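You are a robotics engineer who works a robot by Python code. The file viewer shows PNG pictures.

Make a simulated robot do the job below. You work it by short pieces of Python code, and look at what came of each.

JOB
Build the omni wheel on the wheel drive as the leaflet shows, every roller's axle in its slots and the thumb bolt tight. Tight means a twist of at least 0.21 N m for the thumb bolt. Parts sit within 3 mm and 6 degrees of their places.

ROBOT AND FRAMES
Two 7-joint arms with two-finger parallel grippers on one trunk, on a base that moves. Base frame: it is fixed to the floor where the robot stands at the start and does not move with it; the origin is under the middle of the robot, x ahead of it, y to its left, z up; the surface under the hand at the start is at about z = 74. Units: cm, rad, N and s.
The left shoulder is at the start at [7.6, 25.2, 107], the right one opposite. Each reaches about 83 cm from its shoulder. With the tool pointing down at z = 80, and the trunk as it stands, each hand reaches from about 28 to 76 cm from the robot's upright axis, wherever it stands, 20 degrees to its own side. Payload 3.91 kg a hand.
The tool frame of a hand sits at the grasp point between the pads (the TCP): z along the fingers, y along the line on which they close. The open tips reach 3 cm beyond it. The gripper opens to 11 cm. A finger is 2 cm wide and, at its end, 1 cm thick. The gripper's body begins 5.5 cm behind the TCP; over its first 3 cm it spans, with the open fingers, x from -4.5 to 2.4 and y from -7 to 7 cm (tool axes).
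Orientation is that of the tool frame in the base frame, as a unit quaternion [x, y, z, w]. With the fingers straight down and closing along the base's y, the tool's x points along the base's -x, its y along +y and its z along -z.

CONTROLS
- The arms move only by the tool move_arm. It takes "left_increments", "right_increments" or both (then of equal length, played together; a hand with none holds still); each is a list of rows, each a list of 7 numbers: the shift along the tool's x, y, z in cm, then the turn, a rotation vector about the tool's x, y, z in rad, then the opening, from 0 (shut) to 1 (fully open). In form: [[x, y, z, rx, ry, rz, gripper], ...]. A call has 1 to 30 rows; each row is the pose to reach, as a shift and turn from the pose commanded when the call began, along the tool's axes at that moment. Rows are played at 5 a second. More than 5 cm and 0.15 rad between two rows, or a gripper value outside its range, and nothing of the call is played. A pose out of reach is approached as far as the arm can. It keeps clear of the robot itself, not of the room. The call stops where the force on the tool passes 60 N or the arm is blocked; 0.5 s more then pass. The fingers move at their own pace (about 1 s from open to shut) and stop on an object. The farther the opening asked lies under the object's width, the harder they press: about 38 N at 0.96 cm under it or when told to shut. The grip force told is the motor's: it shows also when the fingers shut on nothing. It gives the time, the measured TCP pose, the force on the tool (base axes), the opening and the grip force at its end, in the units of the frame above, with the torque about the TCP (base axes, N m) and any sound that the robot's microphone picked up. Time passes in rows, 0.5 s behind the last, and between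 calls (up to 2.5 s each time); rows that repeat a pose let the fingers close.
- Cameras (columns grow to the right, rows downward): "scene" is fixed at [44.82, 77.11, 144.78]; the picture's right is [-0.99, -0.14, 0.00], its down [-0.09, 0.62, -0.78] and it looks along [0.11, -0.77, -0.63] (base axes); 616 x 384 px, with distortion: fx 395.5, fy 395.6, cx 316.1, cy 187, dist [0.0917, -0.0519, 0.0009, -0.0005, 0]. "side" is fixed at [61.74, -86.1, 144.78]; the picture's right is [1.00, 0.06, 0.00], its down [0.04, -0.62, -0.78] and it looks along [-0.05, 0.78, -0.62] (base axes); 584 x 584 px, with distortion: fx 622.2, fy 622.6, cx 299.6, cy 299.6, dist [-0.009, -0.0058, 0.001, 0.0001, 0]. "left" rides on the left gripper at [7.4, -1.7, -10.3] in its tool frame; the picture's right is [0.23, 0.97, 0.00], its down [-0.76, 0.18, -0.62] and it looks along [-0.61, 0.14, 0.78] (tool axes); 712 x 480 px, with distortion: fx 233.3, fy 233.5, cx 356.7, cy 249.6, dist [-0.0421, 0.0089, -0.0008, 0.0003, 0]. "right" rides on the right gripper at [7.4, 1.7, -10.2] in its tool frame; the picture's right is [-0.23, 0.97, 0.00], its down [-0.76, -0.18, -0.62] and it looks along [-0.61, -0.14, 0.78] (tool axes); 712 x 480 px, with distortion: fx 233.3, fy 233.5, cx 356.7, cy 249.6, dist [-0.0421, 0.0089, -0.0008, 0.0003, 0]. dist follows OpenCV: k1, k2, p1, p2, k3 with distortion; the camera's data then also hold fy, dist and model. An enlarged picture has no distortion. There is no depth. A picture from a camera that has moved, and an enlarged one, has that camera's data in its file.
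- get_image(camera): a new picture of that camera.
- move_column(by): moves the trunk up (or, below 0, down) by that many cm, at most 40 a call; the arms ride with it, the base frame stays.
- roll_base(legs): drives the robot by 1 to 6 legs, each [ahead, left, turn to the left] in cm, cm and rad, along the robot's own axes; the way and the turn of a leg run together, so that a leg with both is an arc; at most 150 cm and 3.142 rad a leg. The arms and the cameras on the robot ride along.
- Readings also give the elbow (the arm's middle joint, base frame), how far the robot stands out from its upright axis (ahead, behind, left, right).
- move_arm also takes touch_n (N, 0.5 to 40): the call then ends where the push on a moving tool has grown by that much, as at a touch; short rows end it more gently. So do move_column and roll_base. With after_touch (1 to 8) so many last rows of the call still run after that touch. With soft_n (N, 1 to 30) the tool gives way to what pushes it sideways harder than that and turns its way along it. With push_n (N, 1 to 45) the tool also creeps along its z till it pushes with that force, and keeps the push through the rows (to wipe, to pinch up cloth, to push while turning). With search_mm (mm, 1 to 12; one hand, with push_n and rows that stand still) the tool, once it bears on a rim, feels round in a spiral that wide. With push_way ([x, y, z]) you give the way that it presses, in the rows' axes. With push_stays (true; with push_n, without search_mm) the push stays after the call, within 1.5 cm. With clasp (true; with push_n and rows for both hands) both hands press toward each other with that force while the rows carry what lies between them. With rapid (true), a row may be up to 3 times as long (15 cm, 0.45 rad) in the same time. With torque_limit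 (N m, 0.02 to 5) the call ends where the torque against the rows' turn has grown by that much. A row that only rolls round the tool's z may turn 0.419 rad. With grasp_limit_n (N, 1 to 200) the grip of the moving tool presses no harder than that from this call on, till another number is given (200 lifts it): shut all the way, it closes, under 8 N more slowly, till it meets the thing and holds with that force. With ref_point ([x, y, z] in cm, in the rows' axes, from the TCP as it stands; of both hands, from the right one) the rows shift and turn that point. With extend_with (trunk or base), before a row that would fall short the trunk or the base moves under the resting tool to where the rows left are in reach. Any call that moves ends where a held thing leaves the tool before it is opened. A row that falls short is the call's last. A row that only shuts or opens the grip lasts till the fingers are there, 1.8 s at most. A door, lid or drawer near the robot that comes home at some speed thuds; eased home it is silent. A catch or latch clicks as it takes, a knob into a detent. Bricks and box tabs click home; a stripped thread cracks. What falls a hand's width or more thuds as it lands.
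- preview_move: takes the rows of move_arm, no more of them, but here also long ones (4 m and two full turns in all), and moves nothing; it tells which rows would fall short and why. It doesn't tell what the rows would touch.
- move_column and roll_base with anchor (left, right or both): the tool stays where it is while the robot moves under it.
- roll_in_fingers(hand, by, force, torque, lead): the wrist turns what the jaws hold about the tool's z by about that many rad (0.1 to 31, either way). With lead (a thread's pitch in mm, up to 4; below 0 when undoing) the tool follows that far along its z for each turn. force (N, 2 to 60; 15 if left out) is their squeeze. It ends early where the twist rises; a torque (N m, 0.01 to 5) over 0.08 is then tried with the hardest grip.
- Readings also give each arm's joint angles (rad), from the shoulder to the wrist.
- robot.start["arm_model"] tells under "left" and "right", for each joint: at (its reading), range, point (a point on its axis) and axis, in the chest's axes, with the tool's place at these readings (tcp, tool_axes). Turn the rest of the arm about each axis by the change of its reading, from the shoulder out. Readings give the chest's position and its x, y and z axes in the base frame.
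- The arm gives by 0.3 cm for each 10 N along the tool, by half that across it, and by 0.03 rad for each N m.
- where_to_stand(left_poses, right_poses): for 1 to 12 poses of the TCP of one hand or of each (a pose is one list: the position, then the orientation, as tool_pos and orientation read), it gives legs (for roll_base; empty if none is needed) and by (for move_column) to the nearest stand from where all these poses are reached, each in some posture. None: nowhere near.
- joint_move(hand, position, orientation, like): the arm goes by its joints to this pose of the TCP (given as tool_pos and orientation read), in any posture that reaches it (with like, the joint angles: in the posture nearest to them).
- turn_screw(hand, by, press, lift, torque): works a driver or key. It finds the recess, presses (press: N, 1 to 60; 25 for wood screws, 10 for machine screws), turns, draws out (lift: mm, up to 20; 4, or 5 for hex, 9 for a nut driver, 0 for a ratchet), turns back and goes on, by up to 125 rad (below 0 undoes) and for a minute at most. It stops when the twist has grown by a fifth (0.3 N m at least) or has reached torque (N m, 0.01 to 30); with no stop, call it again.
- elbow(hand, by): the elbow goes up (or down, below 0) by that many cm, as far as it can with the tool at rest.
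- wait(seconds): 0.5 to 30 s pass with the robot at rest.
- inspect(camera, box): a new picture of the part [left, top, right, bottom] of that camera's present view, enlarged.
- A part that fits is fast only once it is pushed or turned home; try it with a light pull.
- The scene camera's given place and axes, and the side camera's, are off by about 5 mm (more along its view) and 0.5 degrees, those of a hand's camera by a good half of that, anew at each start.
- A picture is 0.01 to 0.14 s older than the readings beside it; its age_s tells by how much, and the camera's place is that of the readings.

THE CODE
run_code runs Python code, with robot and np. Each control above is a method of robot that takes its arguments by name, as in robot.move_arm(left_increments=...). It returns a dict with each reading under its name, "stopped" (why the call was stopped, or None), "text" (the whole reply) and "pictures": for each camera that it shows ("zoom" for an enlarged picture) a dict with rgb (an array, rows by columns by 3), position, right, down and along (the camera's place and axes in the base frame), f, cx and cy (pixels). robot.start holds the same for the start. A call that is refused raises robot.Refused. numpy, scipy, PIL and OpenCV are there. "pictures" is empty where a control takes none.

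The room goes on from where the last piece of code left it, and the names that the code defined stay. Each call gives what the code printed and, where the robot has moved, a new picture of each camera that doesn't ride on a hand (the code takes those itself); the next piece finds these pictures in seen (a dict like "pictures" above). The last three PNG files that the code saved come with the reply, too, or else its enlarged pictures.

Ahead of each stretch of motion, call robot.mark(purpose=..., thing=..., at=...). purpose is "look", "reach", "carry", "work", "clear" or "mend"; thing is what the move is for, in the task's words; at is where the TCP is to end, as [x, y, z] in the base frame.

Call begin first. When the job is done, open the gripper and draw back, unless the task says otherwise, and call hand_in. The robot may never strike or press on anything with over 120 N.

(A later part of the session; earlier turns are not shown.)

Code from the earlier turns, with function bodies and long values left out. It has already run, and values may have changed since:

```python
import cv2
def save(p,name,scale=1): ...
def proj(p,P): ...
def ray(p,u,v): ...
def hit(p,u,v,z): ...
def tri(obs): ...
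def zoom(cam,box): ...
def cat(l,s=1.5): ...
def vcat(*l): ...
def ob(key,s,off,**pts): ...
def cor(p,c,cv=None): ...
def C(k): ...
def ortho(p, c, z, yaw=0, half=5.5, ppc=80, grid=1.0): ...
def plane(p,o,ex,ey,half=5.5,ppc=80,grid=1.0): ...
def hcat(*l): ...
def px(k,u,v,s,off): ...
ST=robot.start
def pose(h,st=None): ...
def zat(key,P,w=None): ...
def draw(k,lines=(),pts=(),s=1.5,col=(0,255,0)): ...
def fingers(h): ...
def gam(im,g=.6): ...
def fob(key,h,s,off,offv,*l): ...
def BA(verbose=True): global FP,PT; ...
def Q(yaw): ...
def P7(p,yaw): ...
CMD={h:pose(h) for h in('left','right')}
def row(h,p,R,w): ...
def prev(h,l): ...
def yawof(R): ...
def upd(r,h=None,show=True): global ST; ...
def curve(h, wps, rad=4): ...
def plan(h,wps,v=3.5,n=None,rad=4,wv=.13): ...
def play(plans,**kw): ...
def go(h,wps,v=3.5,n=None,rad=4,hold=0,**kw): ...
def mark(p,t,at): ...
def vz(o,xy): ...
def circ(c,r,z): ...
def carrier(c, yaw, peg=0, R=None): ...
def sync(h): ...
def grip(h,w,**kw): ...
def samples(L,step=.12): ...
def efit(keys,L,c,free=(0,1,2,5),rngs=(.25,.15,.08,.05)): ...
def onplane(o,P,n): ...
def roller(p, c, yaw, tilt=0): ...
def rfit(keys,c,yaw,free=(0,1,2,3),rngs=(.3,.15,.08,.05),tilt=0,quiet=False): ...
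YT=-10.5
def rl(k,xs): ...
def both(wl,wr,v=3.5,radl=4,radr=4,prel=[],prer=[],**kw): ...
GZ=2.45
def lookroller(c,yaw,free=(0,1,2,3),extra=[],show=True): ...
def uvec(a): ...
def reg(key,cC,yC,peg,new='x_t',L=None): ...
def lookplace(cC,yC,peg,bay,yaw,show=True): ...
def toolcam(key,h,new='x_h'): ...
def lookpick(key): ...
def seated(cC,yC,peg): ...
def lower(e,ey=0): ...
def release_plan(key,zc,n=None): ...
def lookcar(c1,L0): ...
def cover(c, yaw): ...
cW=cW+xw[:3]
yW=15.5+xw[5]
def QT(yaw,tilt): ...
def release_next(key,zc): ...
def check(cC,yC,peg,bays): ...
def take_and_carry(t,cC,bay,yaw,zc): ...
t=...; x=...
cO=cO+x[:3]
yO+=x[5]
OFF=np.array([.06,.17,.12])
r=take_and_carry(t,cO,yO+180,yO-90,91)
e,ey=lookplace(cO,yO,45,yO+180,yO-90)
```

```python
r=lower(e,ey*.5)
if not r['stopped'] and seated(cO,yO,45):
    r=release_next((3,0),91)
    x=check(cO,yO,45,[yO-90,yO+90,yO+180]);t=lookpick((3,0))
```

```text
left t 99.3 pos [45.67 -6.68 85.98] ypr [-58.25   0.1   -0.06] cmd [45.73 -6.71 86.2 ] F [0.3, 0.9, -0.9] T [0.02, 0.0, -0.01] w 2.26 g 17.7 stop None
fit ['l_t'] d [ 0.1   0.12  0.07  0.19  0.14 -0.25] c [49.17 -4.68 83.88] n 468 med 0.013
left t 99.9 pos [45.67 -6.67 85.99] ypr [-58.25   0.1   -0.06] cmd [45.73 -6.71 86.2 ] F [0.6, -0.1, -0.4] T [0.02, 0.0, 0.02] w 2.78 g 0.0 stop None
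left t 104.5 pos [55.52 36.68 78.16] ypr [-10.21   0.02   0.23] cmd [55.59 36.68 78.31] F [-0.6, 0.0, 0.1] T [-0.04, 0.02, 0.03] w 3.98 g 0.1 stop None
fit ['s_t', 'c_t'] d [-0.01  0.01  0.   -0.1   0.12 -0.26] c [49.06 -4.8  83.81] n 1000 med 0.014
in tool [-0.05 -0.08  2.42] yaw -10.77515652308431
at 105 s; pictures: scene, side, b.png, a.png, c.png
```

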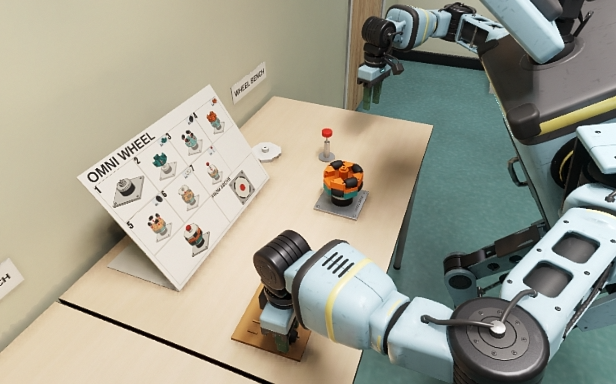

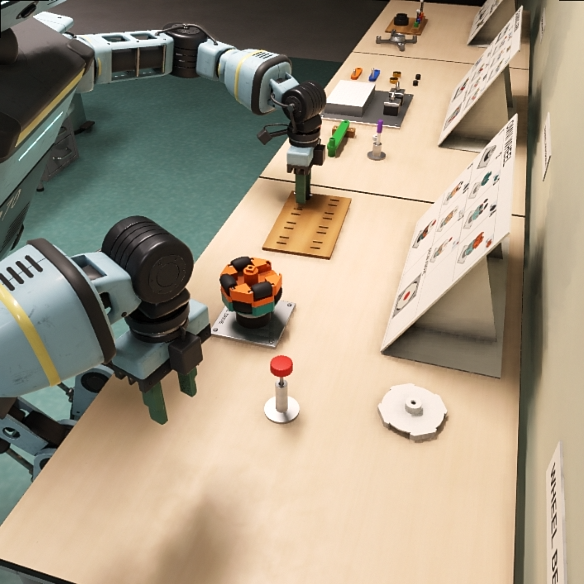

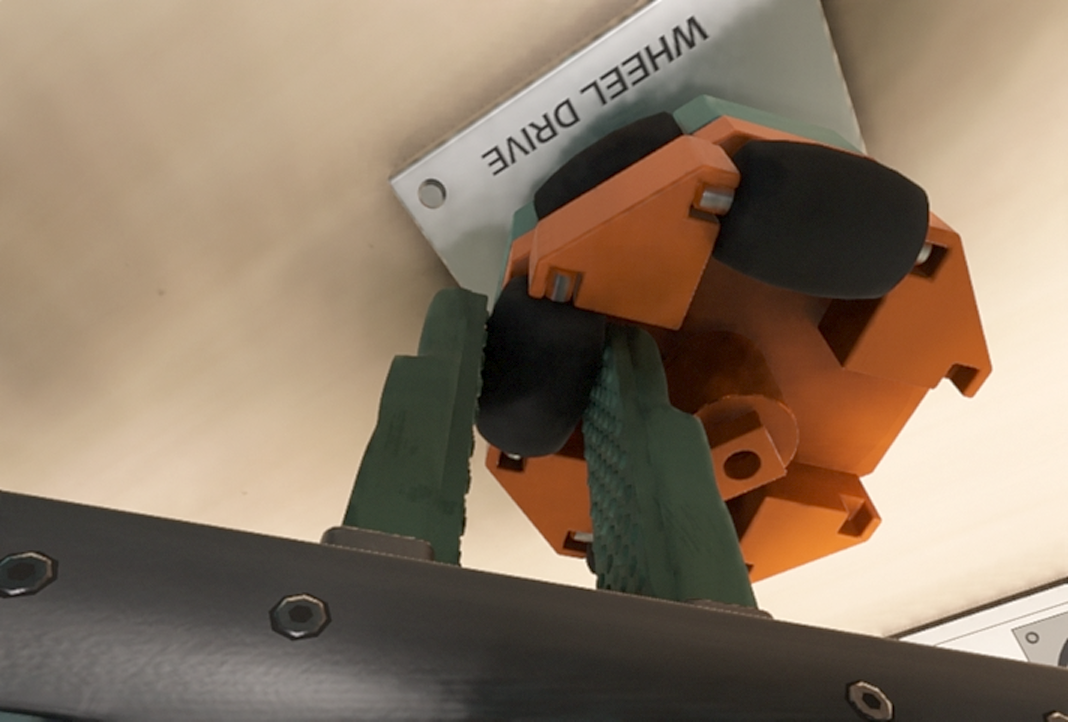

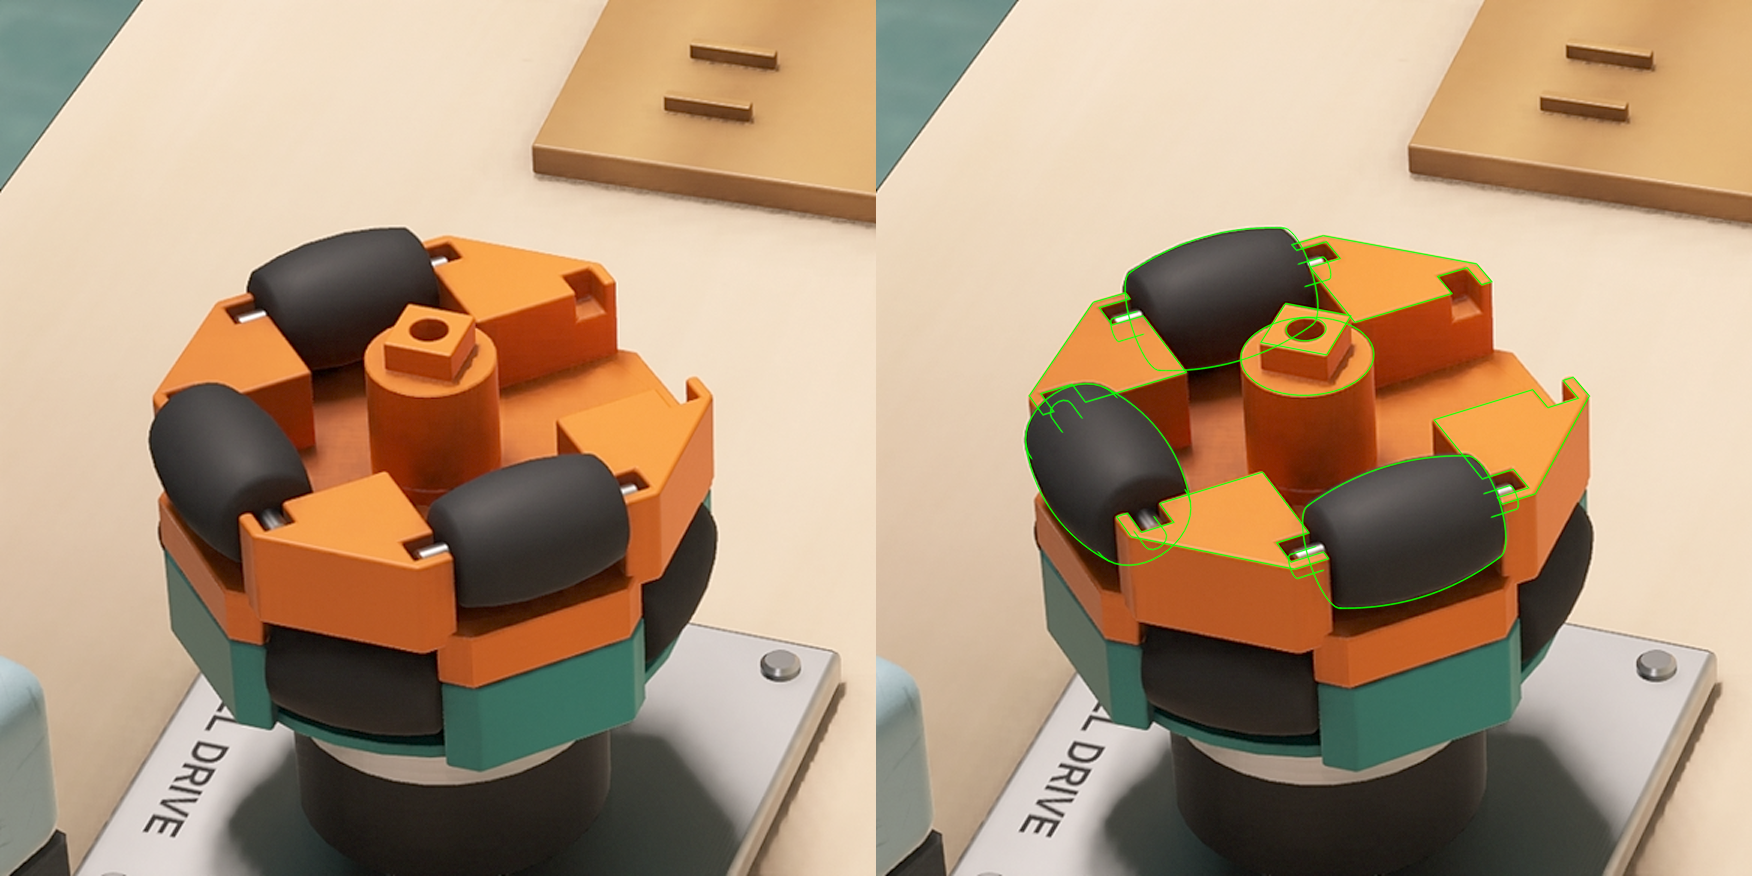

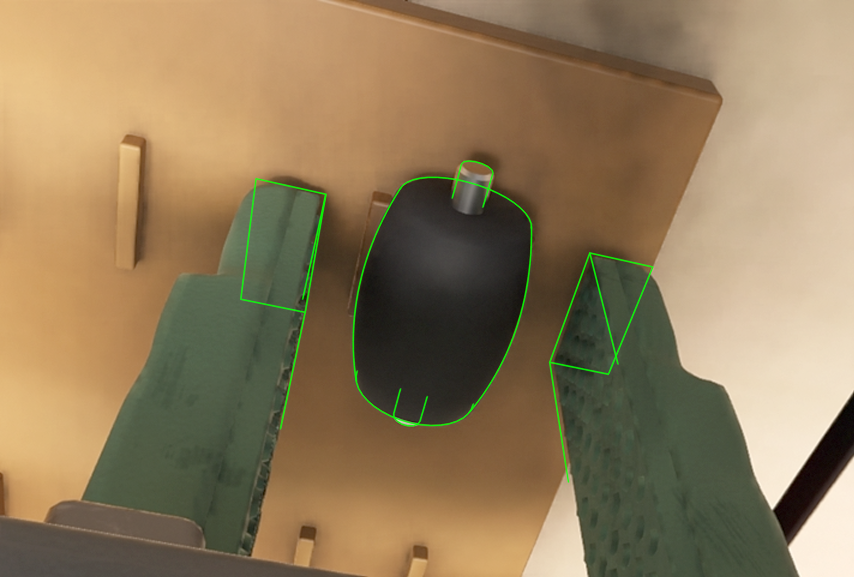

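```python
cO=cO+x[:3];yO+=x[5];OFF=np.array([.06,.19,.14])
r=take_and_carry(t,cO,yO,yO-90,91)
e,ey=lookplace(cO,yO,45,yO,yO-90)
```

```text
left t 105.8 pos [55.53 36.67 78.15] ypr [-10.21   0.02   0.23] cmd [55.59 36.68 78.31] F [-0.3, 0.0, 0.1] T [-0.02, 0.02, 0.02] w 2.27 g 18.6 stop None
left t 109.6 pos [52.49 -2.62 86.91] ypr [-58.57   0.06   0.1 ] cmd [52.54 -2.52 87.28] F [0.1, -0.7, -0.1] T [-0.02, 0.0, -0.02] w 2.26 g 18.1 stop None
fit ['l_t'] d [0.04 0.22 0.05 0.   0.   0.17] c [49.1  -4.57 83.87] n 446 med 0.012
rfit ['x_t', 's_t', 'c_t'] [ 52.43  -2.64  84.55 -58.77  -0.19] n 226 med 0.015
hand only [-0.    0.02  0.63] 0.21  all [-0.05  0.07  0.73] yaw -0.22 tilt -0.19
at 110 s; pictures: scene, side, a.png, b.png
```

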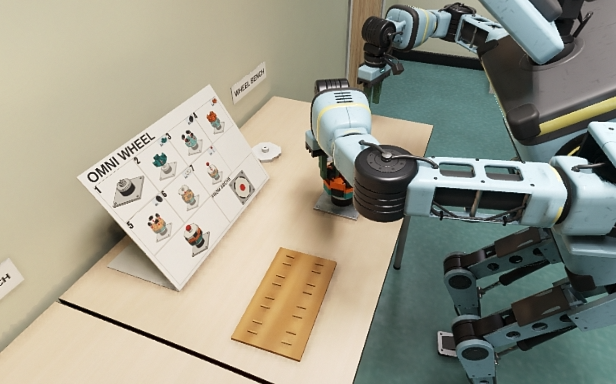

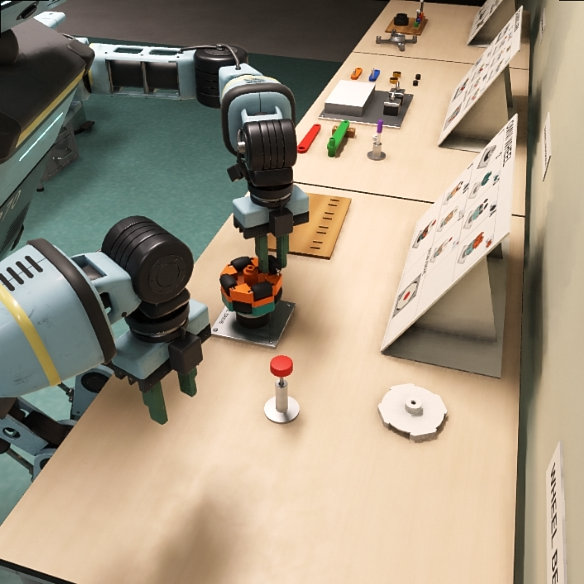

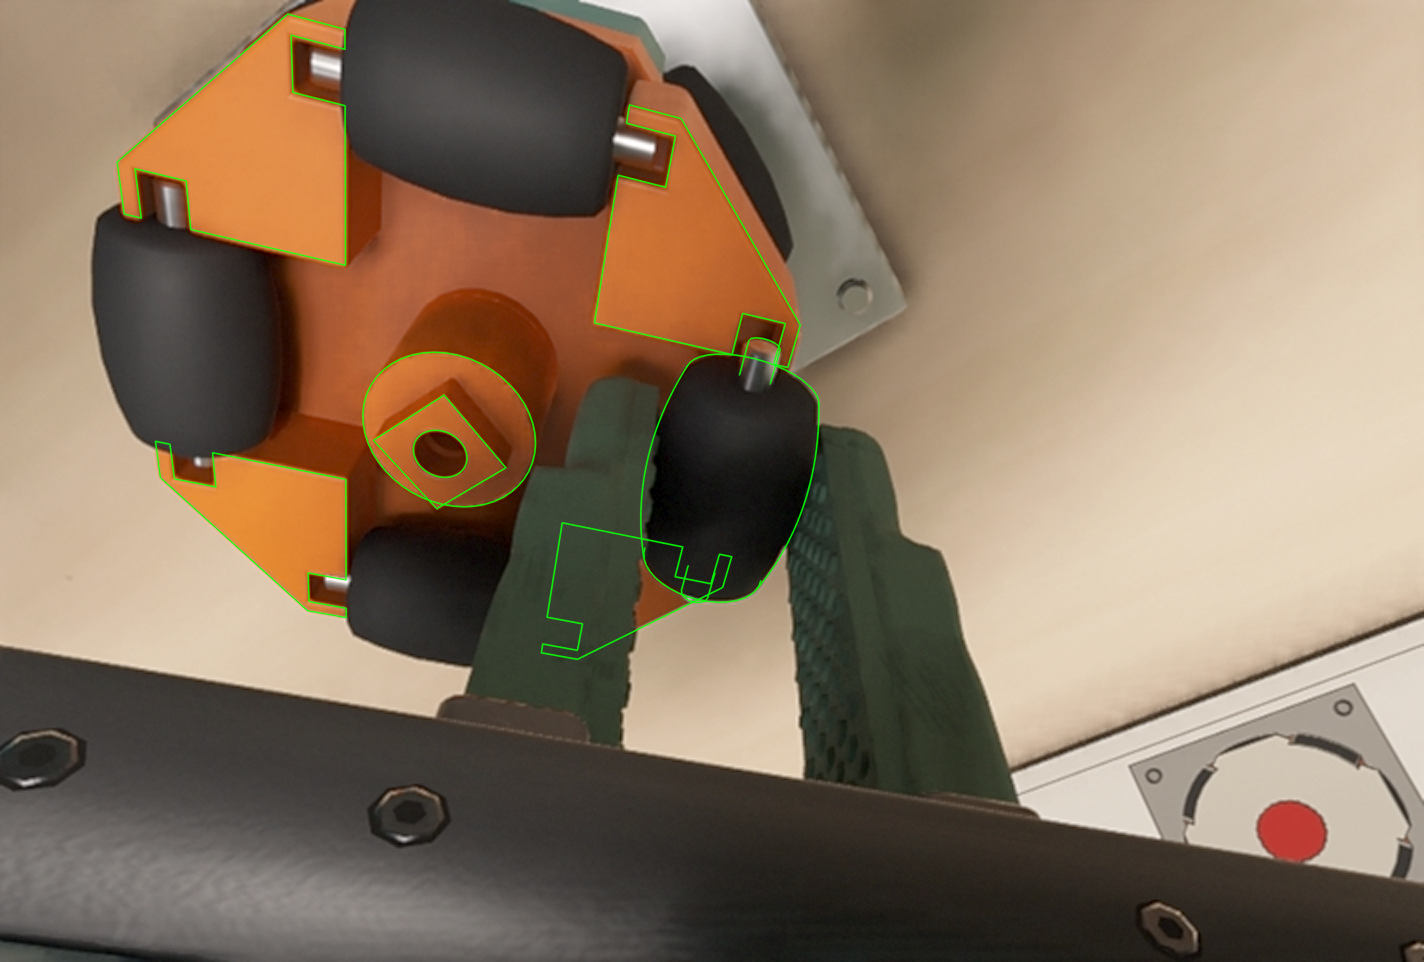

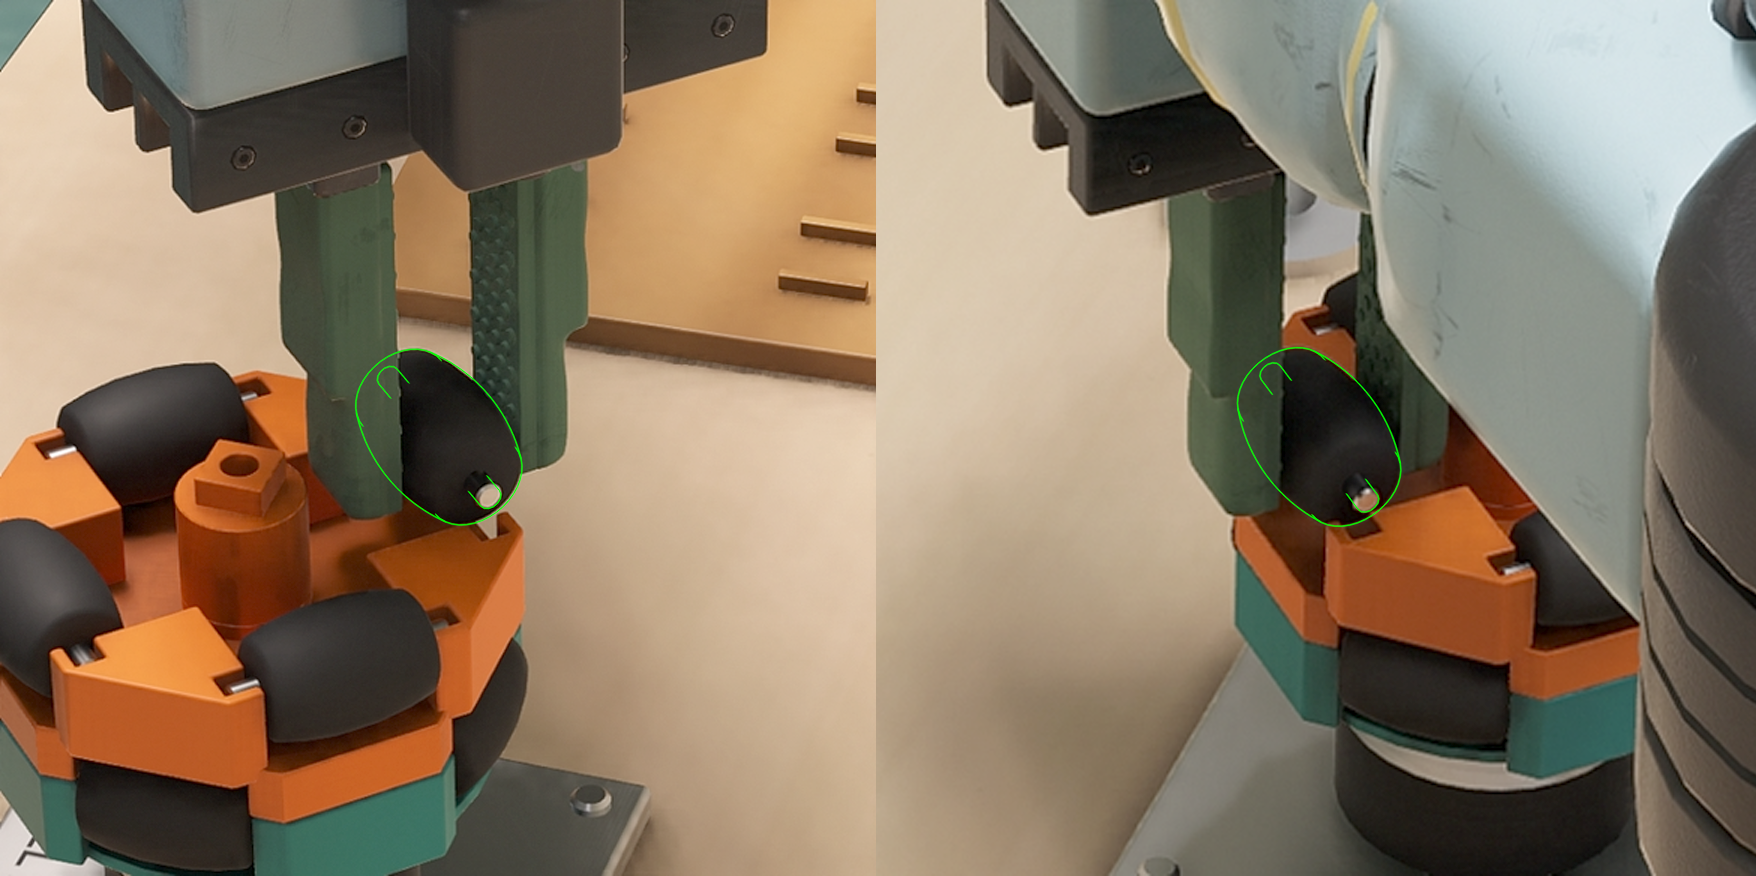

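```python
RW=QT(-5,12);gW=np.array([cW[0],cW[1]+.1,78.7])-RW.apply([0,0,2.5])*[1,1,0]
wr=[([64,-29,90],QT(-12,9),4.2),(gW+[0,0,5],RW,4.2),(gW,RW,4.2)]
print(prev('right',[(w[0],w[1]) for w in wr]+[(gW-[0,0,.5],RW)]))
r=lower(e*[.8,.8,1],0)
if not r['stopped'] and seated(cO,yO,45):
    p0,R0=CMD['left'];mark('clear','roller',[56,36,86]);grip('left',2.8);assert ST['left_gripper_width']>2.55
    pre=[(p0+[0,0,z],R0,2.8) for z in(.6,1.6,3)]
    CMD['left']=(pre[-1][0],R0);pl=pre+plan('left',[([p0[0],p0[1],91.5],R0,2.8),([56,36,86],-20,11)]);CMD['left']=(p0,R0)
    n=max(len(pl),len(plan('right',wr,rad=6))+3);pr_=[(*CMD['right'],4.2)]*3+plan('right',wr,n=n-3,rad=6);pl+=[pl[-1]]*(n-len(pl))
    mark('reach','white cover',gW)
    r=play({'left':pl,'right':pr_})
    zat('c_t',cO+[0,0,-1]);x,L=efit(['c_t'],carrier(cO,yO,45),cO,free=(0,1,5));save(gam(draw('c_t',[],s=2.2),.7),'a.png')
    zat('r_o',cW,330);toolcam('r_o','right');xh,L=efit(['x_h'],cover(cW,yW),cW,rngs=(.4,.25,.15,.08,.05));p,R=pose('right');print('cover - grip point',cW+xh[:3]-p-R.apply([0,0,2.5]),'TCP above plate',p[2]-cW[2]-xh[2])
    zat('s_o',cW+[0,0,1]);save(hcat(draw('x_h',L+fingers('right'),s=1.5)[:720],cv2.resize(draw('s_o',fingers('right'),s=1.5),(720,720))),'c.png')
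```

```text
every row is in reach
left t 110.9 pos [52.52 -2.56 86.03] ypr [-58.57   0.     0.  ] cmd [52.57 -2.58 86.22] F [-0.2, -0.5, -0.7] T [0.02, -0.02, 0.02] w 2.26 g 18.3 stop None
fit ['l_t'] d [0.04 0.15 0.1  0.14 0.23 0.96] c [49.1  -4.64 83.92] n 462 med 0.014
left t 111.7 pos [52.52 -2.57 86.02] ypr [-58.57   0.21   0.14] cmd [52.57 -2.58 86.22] F [1.5, 0.7, 0.1] T [-0.03, 0.0, -0.02] w 2.75 g 0.0 stop None
left t 115.8 pos [55.96 35.93 85.96] ypr [-20.15  -0.21   0.15] cmd [56. 36. 86.] F [0.1, 0.3, -0.8] T [0.03, 0.02, -0.01] w 10.82 g 0.0 stop None
right t 115.8 pos [ 74.56 -24.07  78.62] ypr [ -5.08 -12.06   0.08] cmd [ 74.41 -23.97  78.7 ] F [0.0, 0.7, -0.1] T [0.0, -0.01, 0.0] w 4.21 g 0.1 stop None
fit ['c_t'] d [-0.01 -0.04  0.    0.    0.    0.82] c [49.05 -4.84 83.81] n 482 med 0.015
fit ['x_h'] d [ 0.03  0.01  0.16  0.    0.   -0.02] c [ 74.95 -24.1   75.13] n 304 med 0.014
cover - grip point [-0.13  0.01 -1.04] TCP above plate 3.4885195180173416
at 116 s; pictures: scene, side, b.png, a.png, c.png
```

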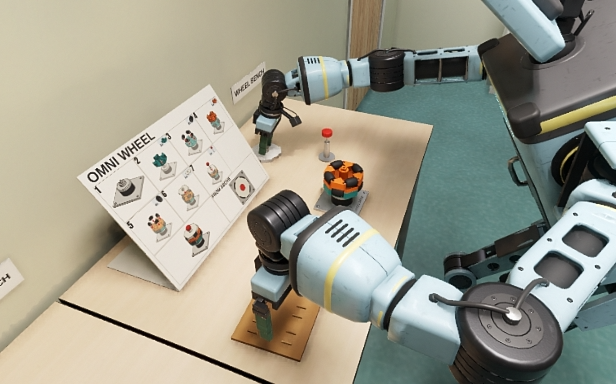

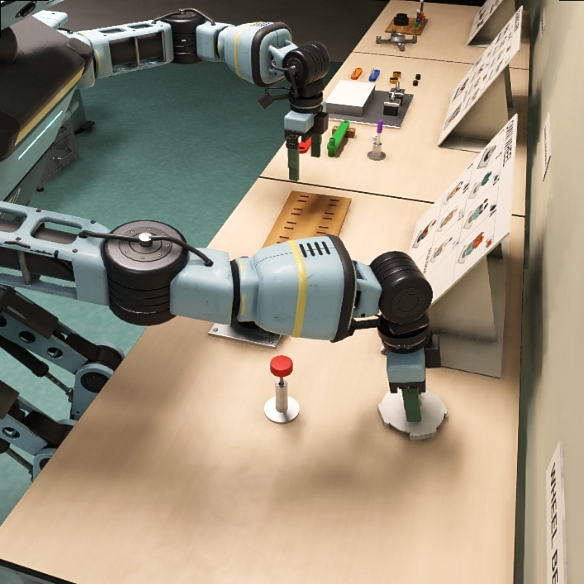

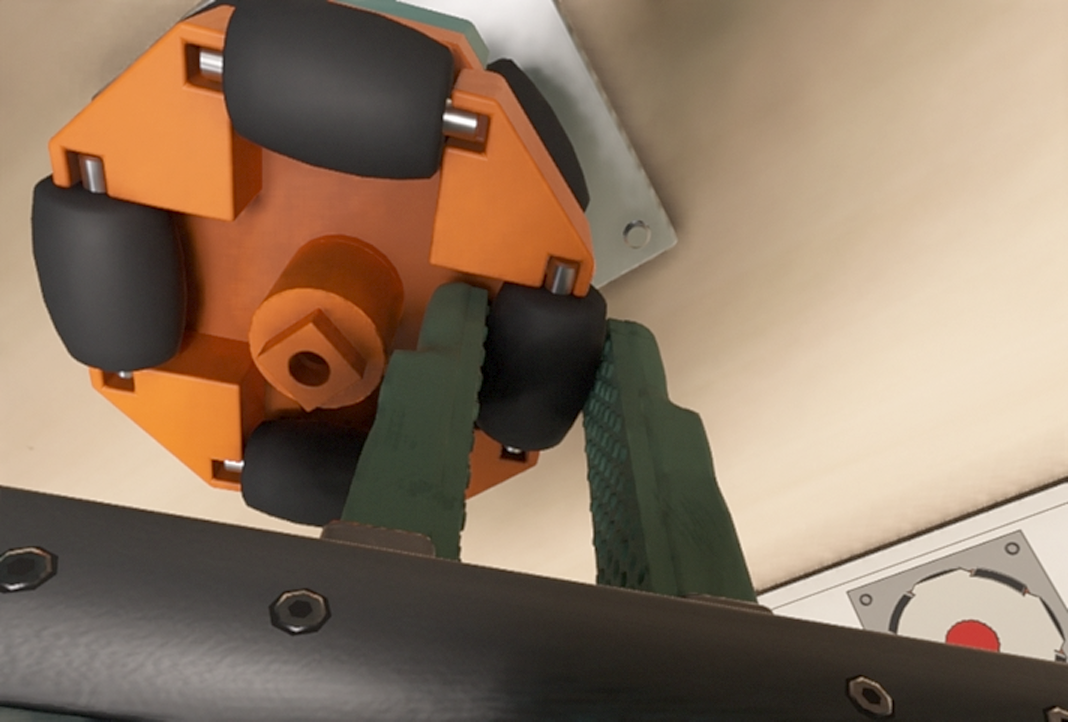

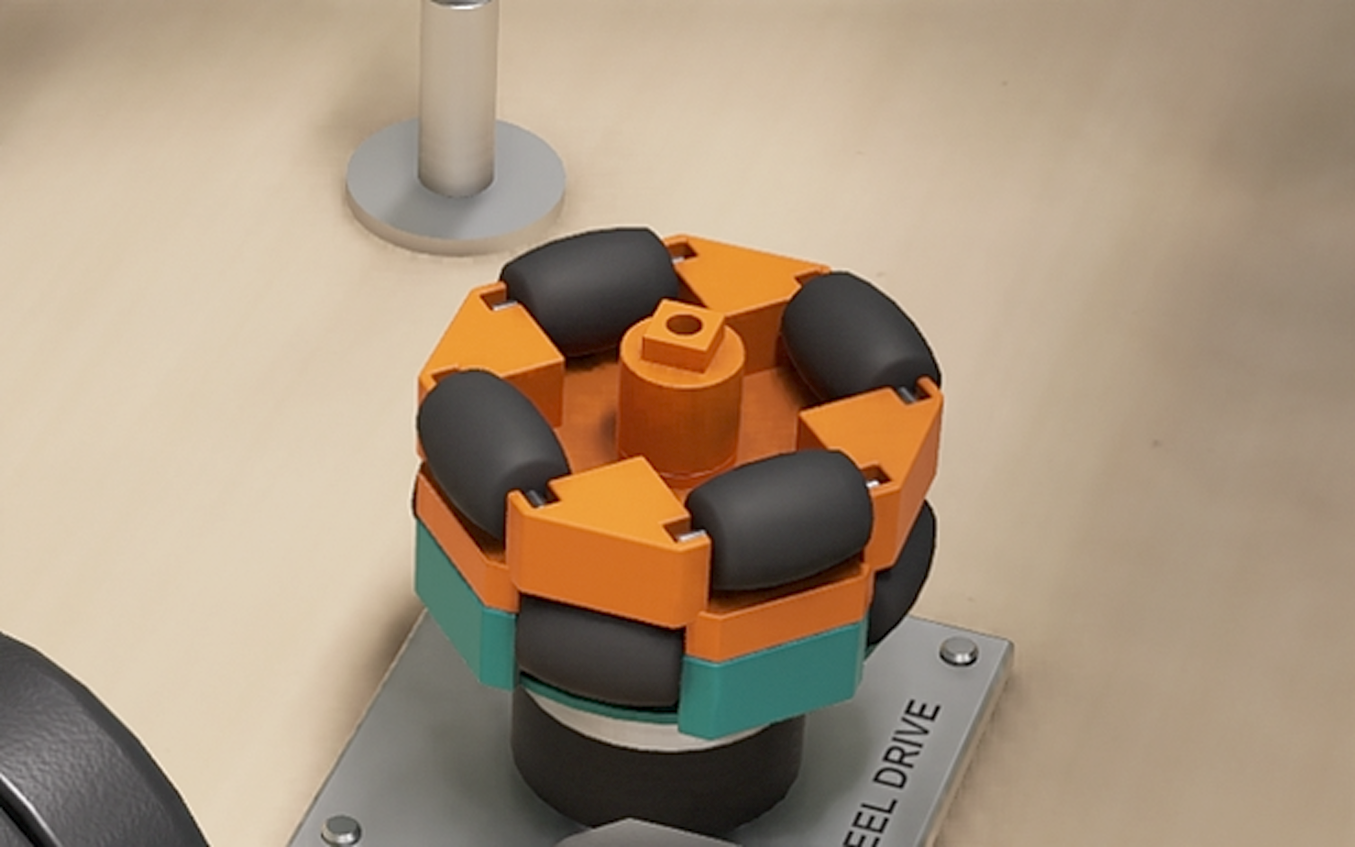

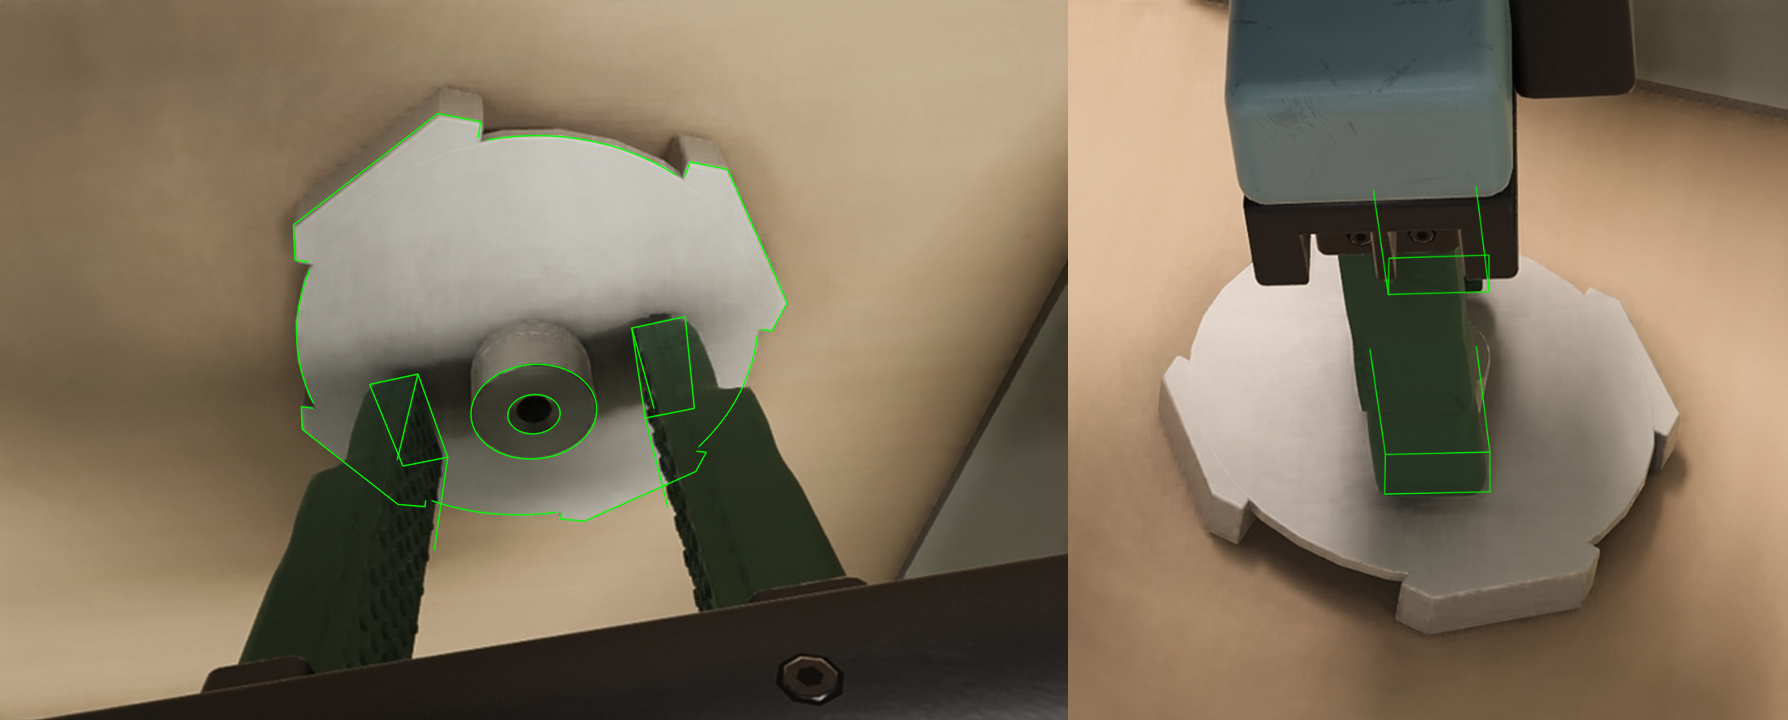

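```python
cO=cO+x[:3];yO+=x[5]
p0,R0=CMD['right'];p1=p0+[-.08,0,-.25]
r=play({'right':[(p1,R0,3.6),(p1,R0,0)]},grasp_limit_n=30)
assert 2.1<ST['right_gripper_width']<2.7
yC=yO-45;R2=QT(-5+yC-yW,12)
hv=np.array([cO[0],cO[1]+.12,89.75])-R2.apply([0,0,2.5])*[1,1,0]
mark('carry','white cover',hv-[0,0,1.4])
pre=[(p1+[0,0,z],R0,0) for z in(.3,1,2.2)];CMD['right']=(pre[-1][0],R0)
pl=pre+plan('right',[(p1+[-1.5,0,9],R0,0),([hv[0]+8,hv[1]-7,93.5],QT(-5+.75*(yC-yW),12),0),([hv[0],hv[1],93.5],R2,0),(hv,R2,0)],v=3,rad=4);CMD['right']=(p1,R0)
r=play({'right':pl})
c1=np.array([cO[0],cO[1],86.25]);x=lookcar(c1,cover(c1,yC))
```

```text
right t 116.8 pos [ 74.47 -24.03  78.42] ypr [ -5.08 -12.07   0.08] cmd [ 74.33 -23.97  78.45] F [-0.2, 0.1, -0.5] T [0.01, 0.03, -0.02] w 2.23 g 26.0 stop None
right t 121.1 pos [48.59 -4.46 89.68] ypr [-33.67 -11.84   0.11] cmd [48.62 -4.43 89.75] F [-0.1, -0.1, -1.3] T [0.0, -0.02, 0.01] w 2.2 g 26.3 stop None
fit ['s_t', 'c_t'] d [-0.04  0.03  0.03  0.    0.   -0.21] c [49.01 -4.81 86.28] n 503 med 0.019
fit ['s_t', 'c_t'] d [ 0.01  0.   -0.   -0.13  0.23  0.11] c [49.02 -4.81 86.28] n 510 med 0.016
fit ['r_t'] d [0.04 0.02 0.1  0.32 0.01 0.68] c [49.04 -4.79 86.38] n 256 med 0.016
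at 121 s; pictures: scene, side, a.png, b.png, c.png
```

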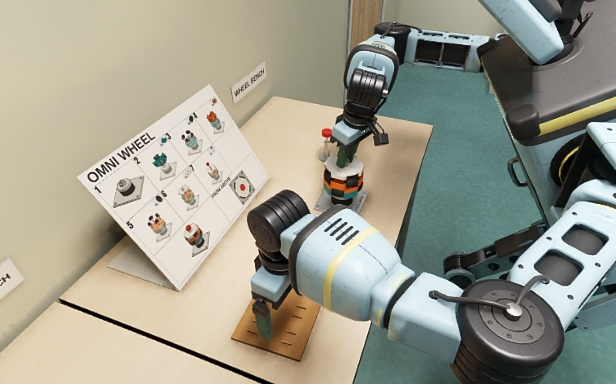

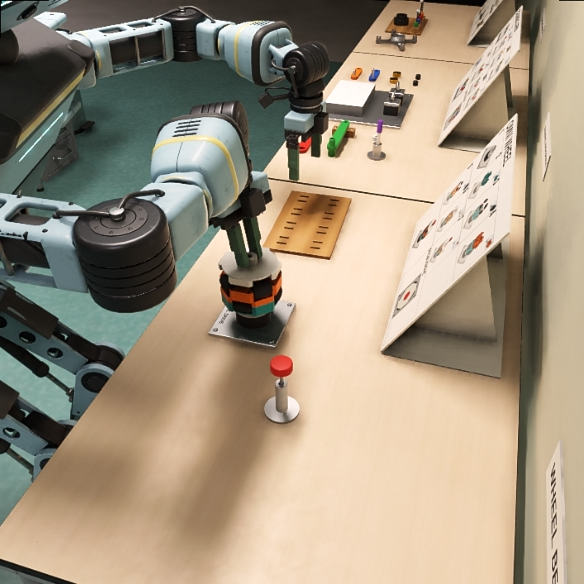

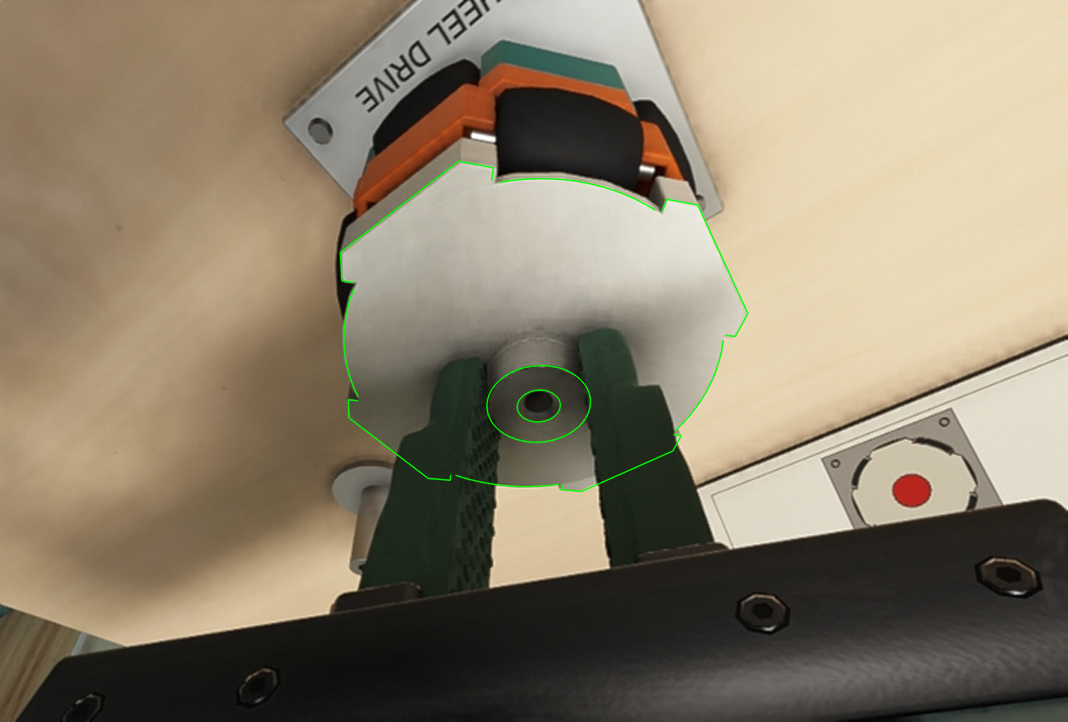

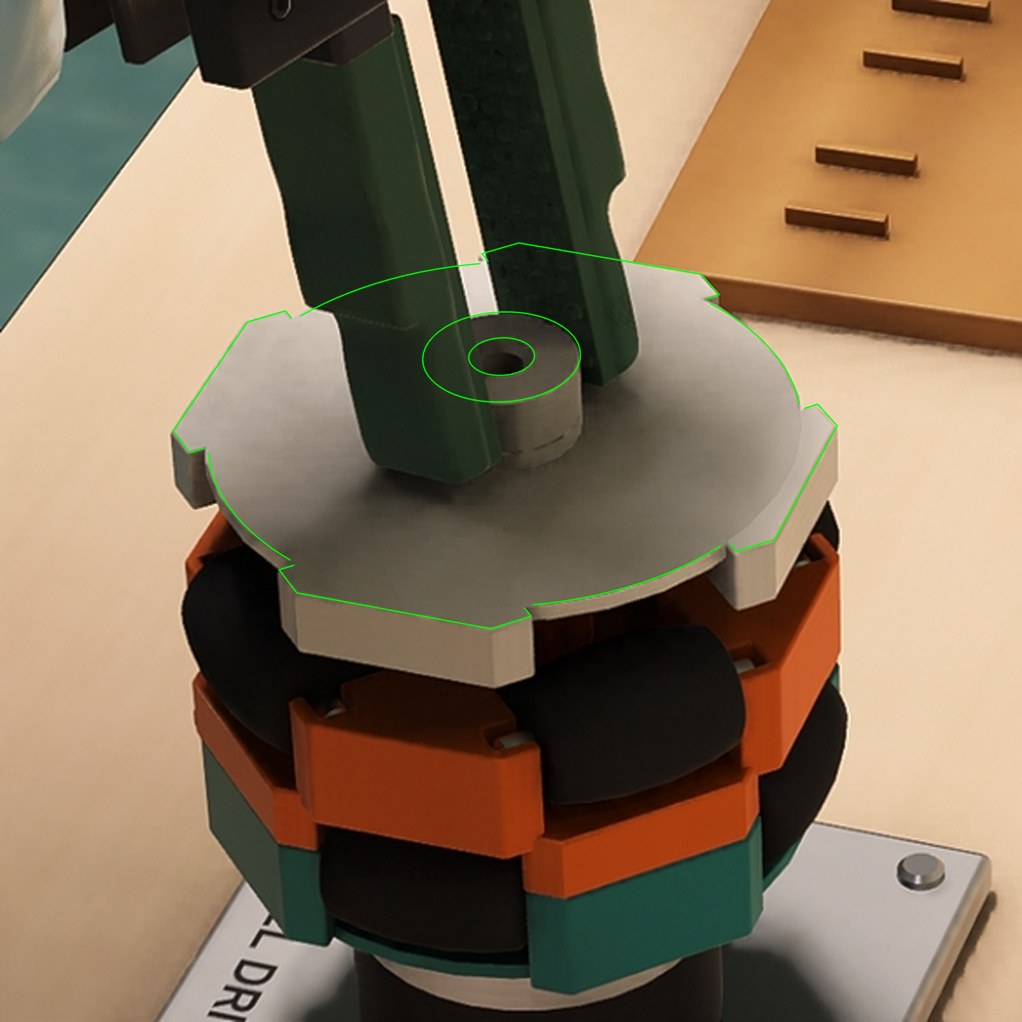

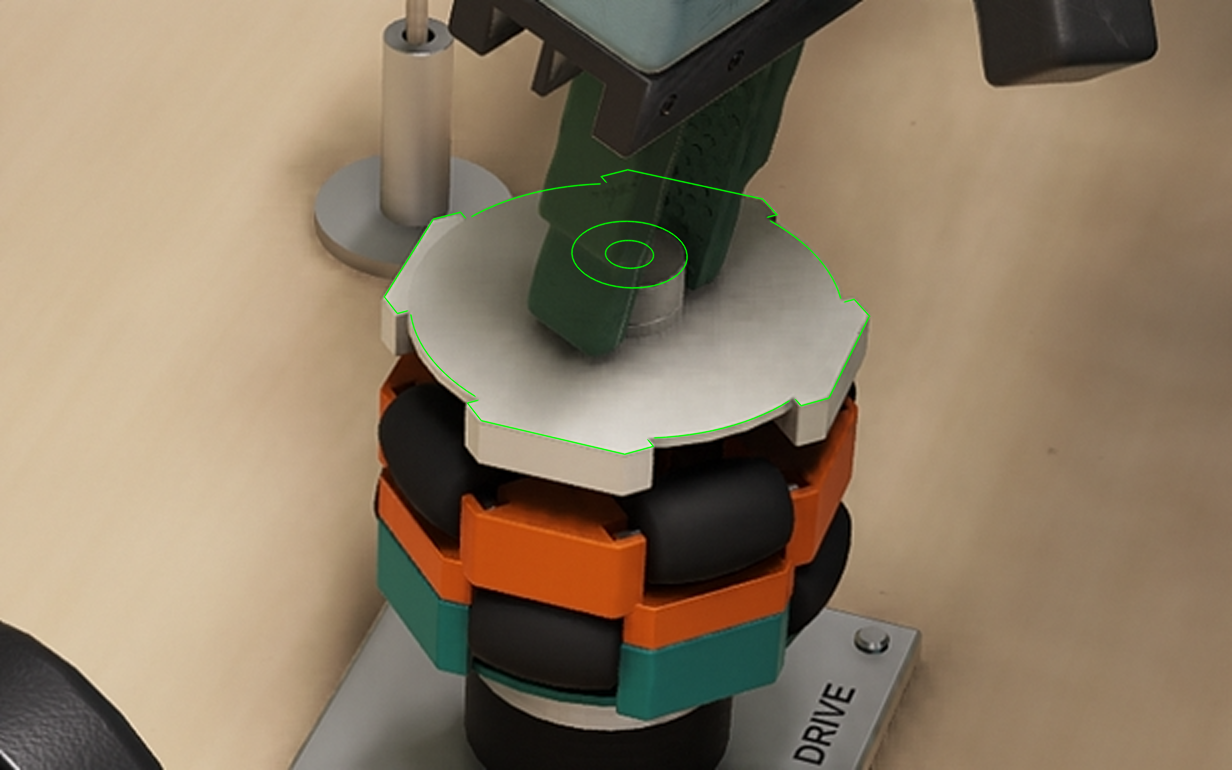

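```python
p0,R0=CMD['right']
pl=[(p0+[.04,-.01,-z],R0,0) for z in(.25,.5,.75,.95,1.15,1.35,1.5,1.65,1.78)]
r=play({'right':pl},touch_n=5)
c1=np.array([cO[0],cO[1],pose('right')[0][2]-3.42]);x=lookcar(c1,cover(c1,yC))
```

```text
right t 123.4 pos [48.69 -4.4  88.37] ypr [-33.67 -11.84   0.11] cmd [48.69 -4.4  88.37] F [-0.7, 0.1, 1.3] T [-0.03, -0.02, 0.02] w 2.2 g 26.0 stop stopped in row 9 (right hand): the force on the tool changed by as much as was asked; the commanded pose now lies on the row's line, as far along as the tool got
fit ['s_t', 'c_t'] d [ 0.09  0.05  0.03  0.    0.   -0.07] c [49.14 -4.79 84.98] n 492 med 0.018
fit ['s_t', 'c_t'] d [ 0.01 -0.   -0.   -0.09  0.18  0.03] c [49.15 -4.79 84.98] n 495 med 0.016
fit ['r_t'] d [ 0.03 -0.04  0.06  0.22 -0.1   0.29] c [49.17 -4.83 85.04] n 245 med 0.012
at 123 s; pictures: scene, side, a.png, b.png, c.png
```

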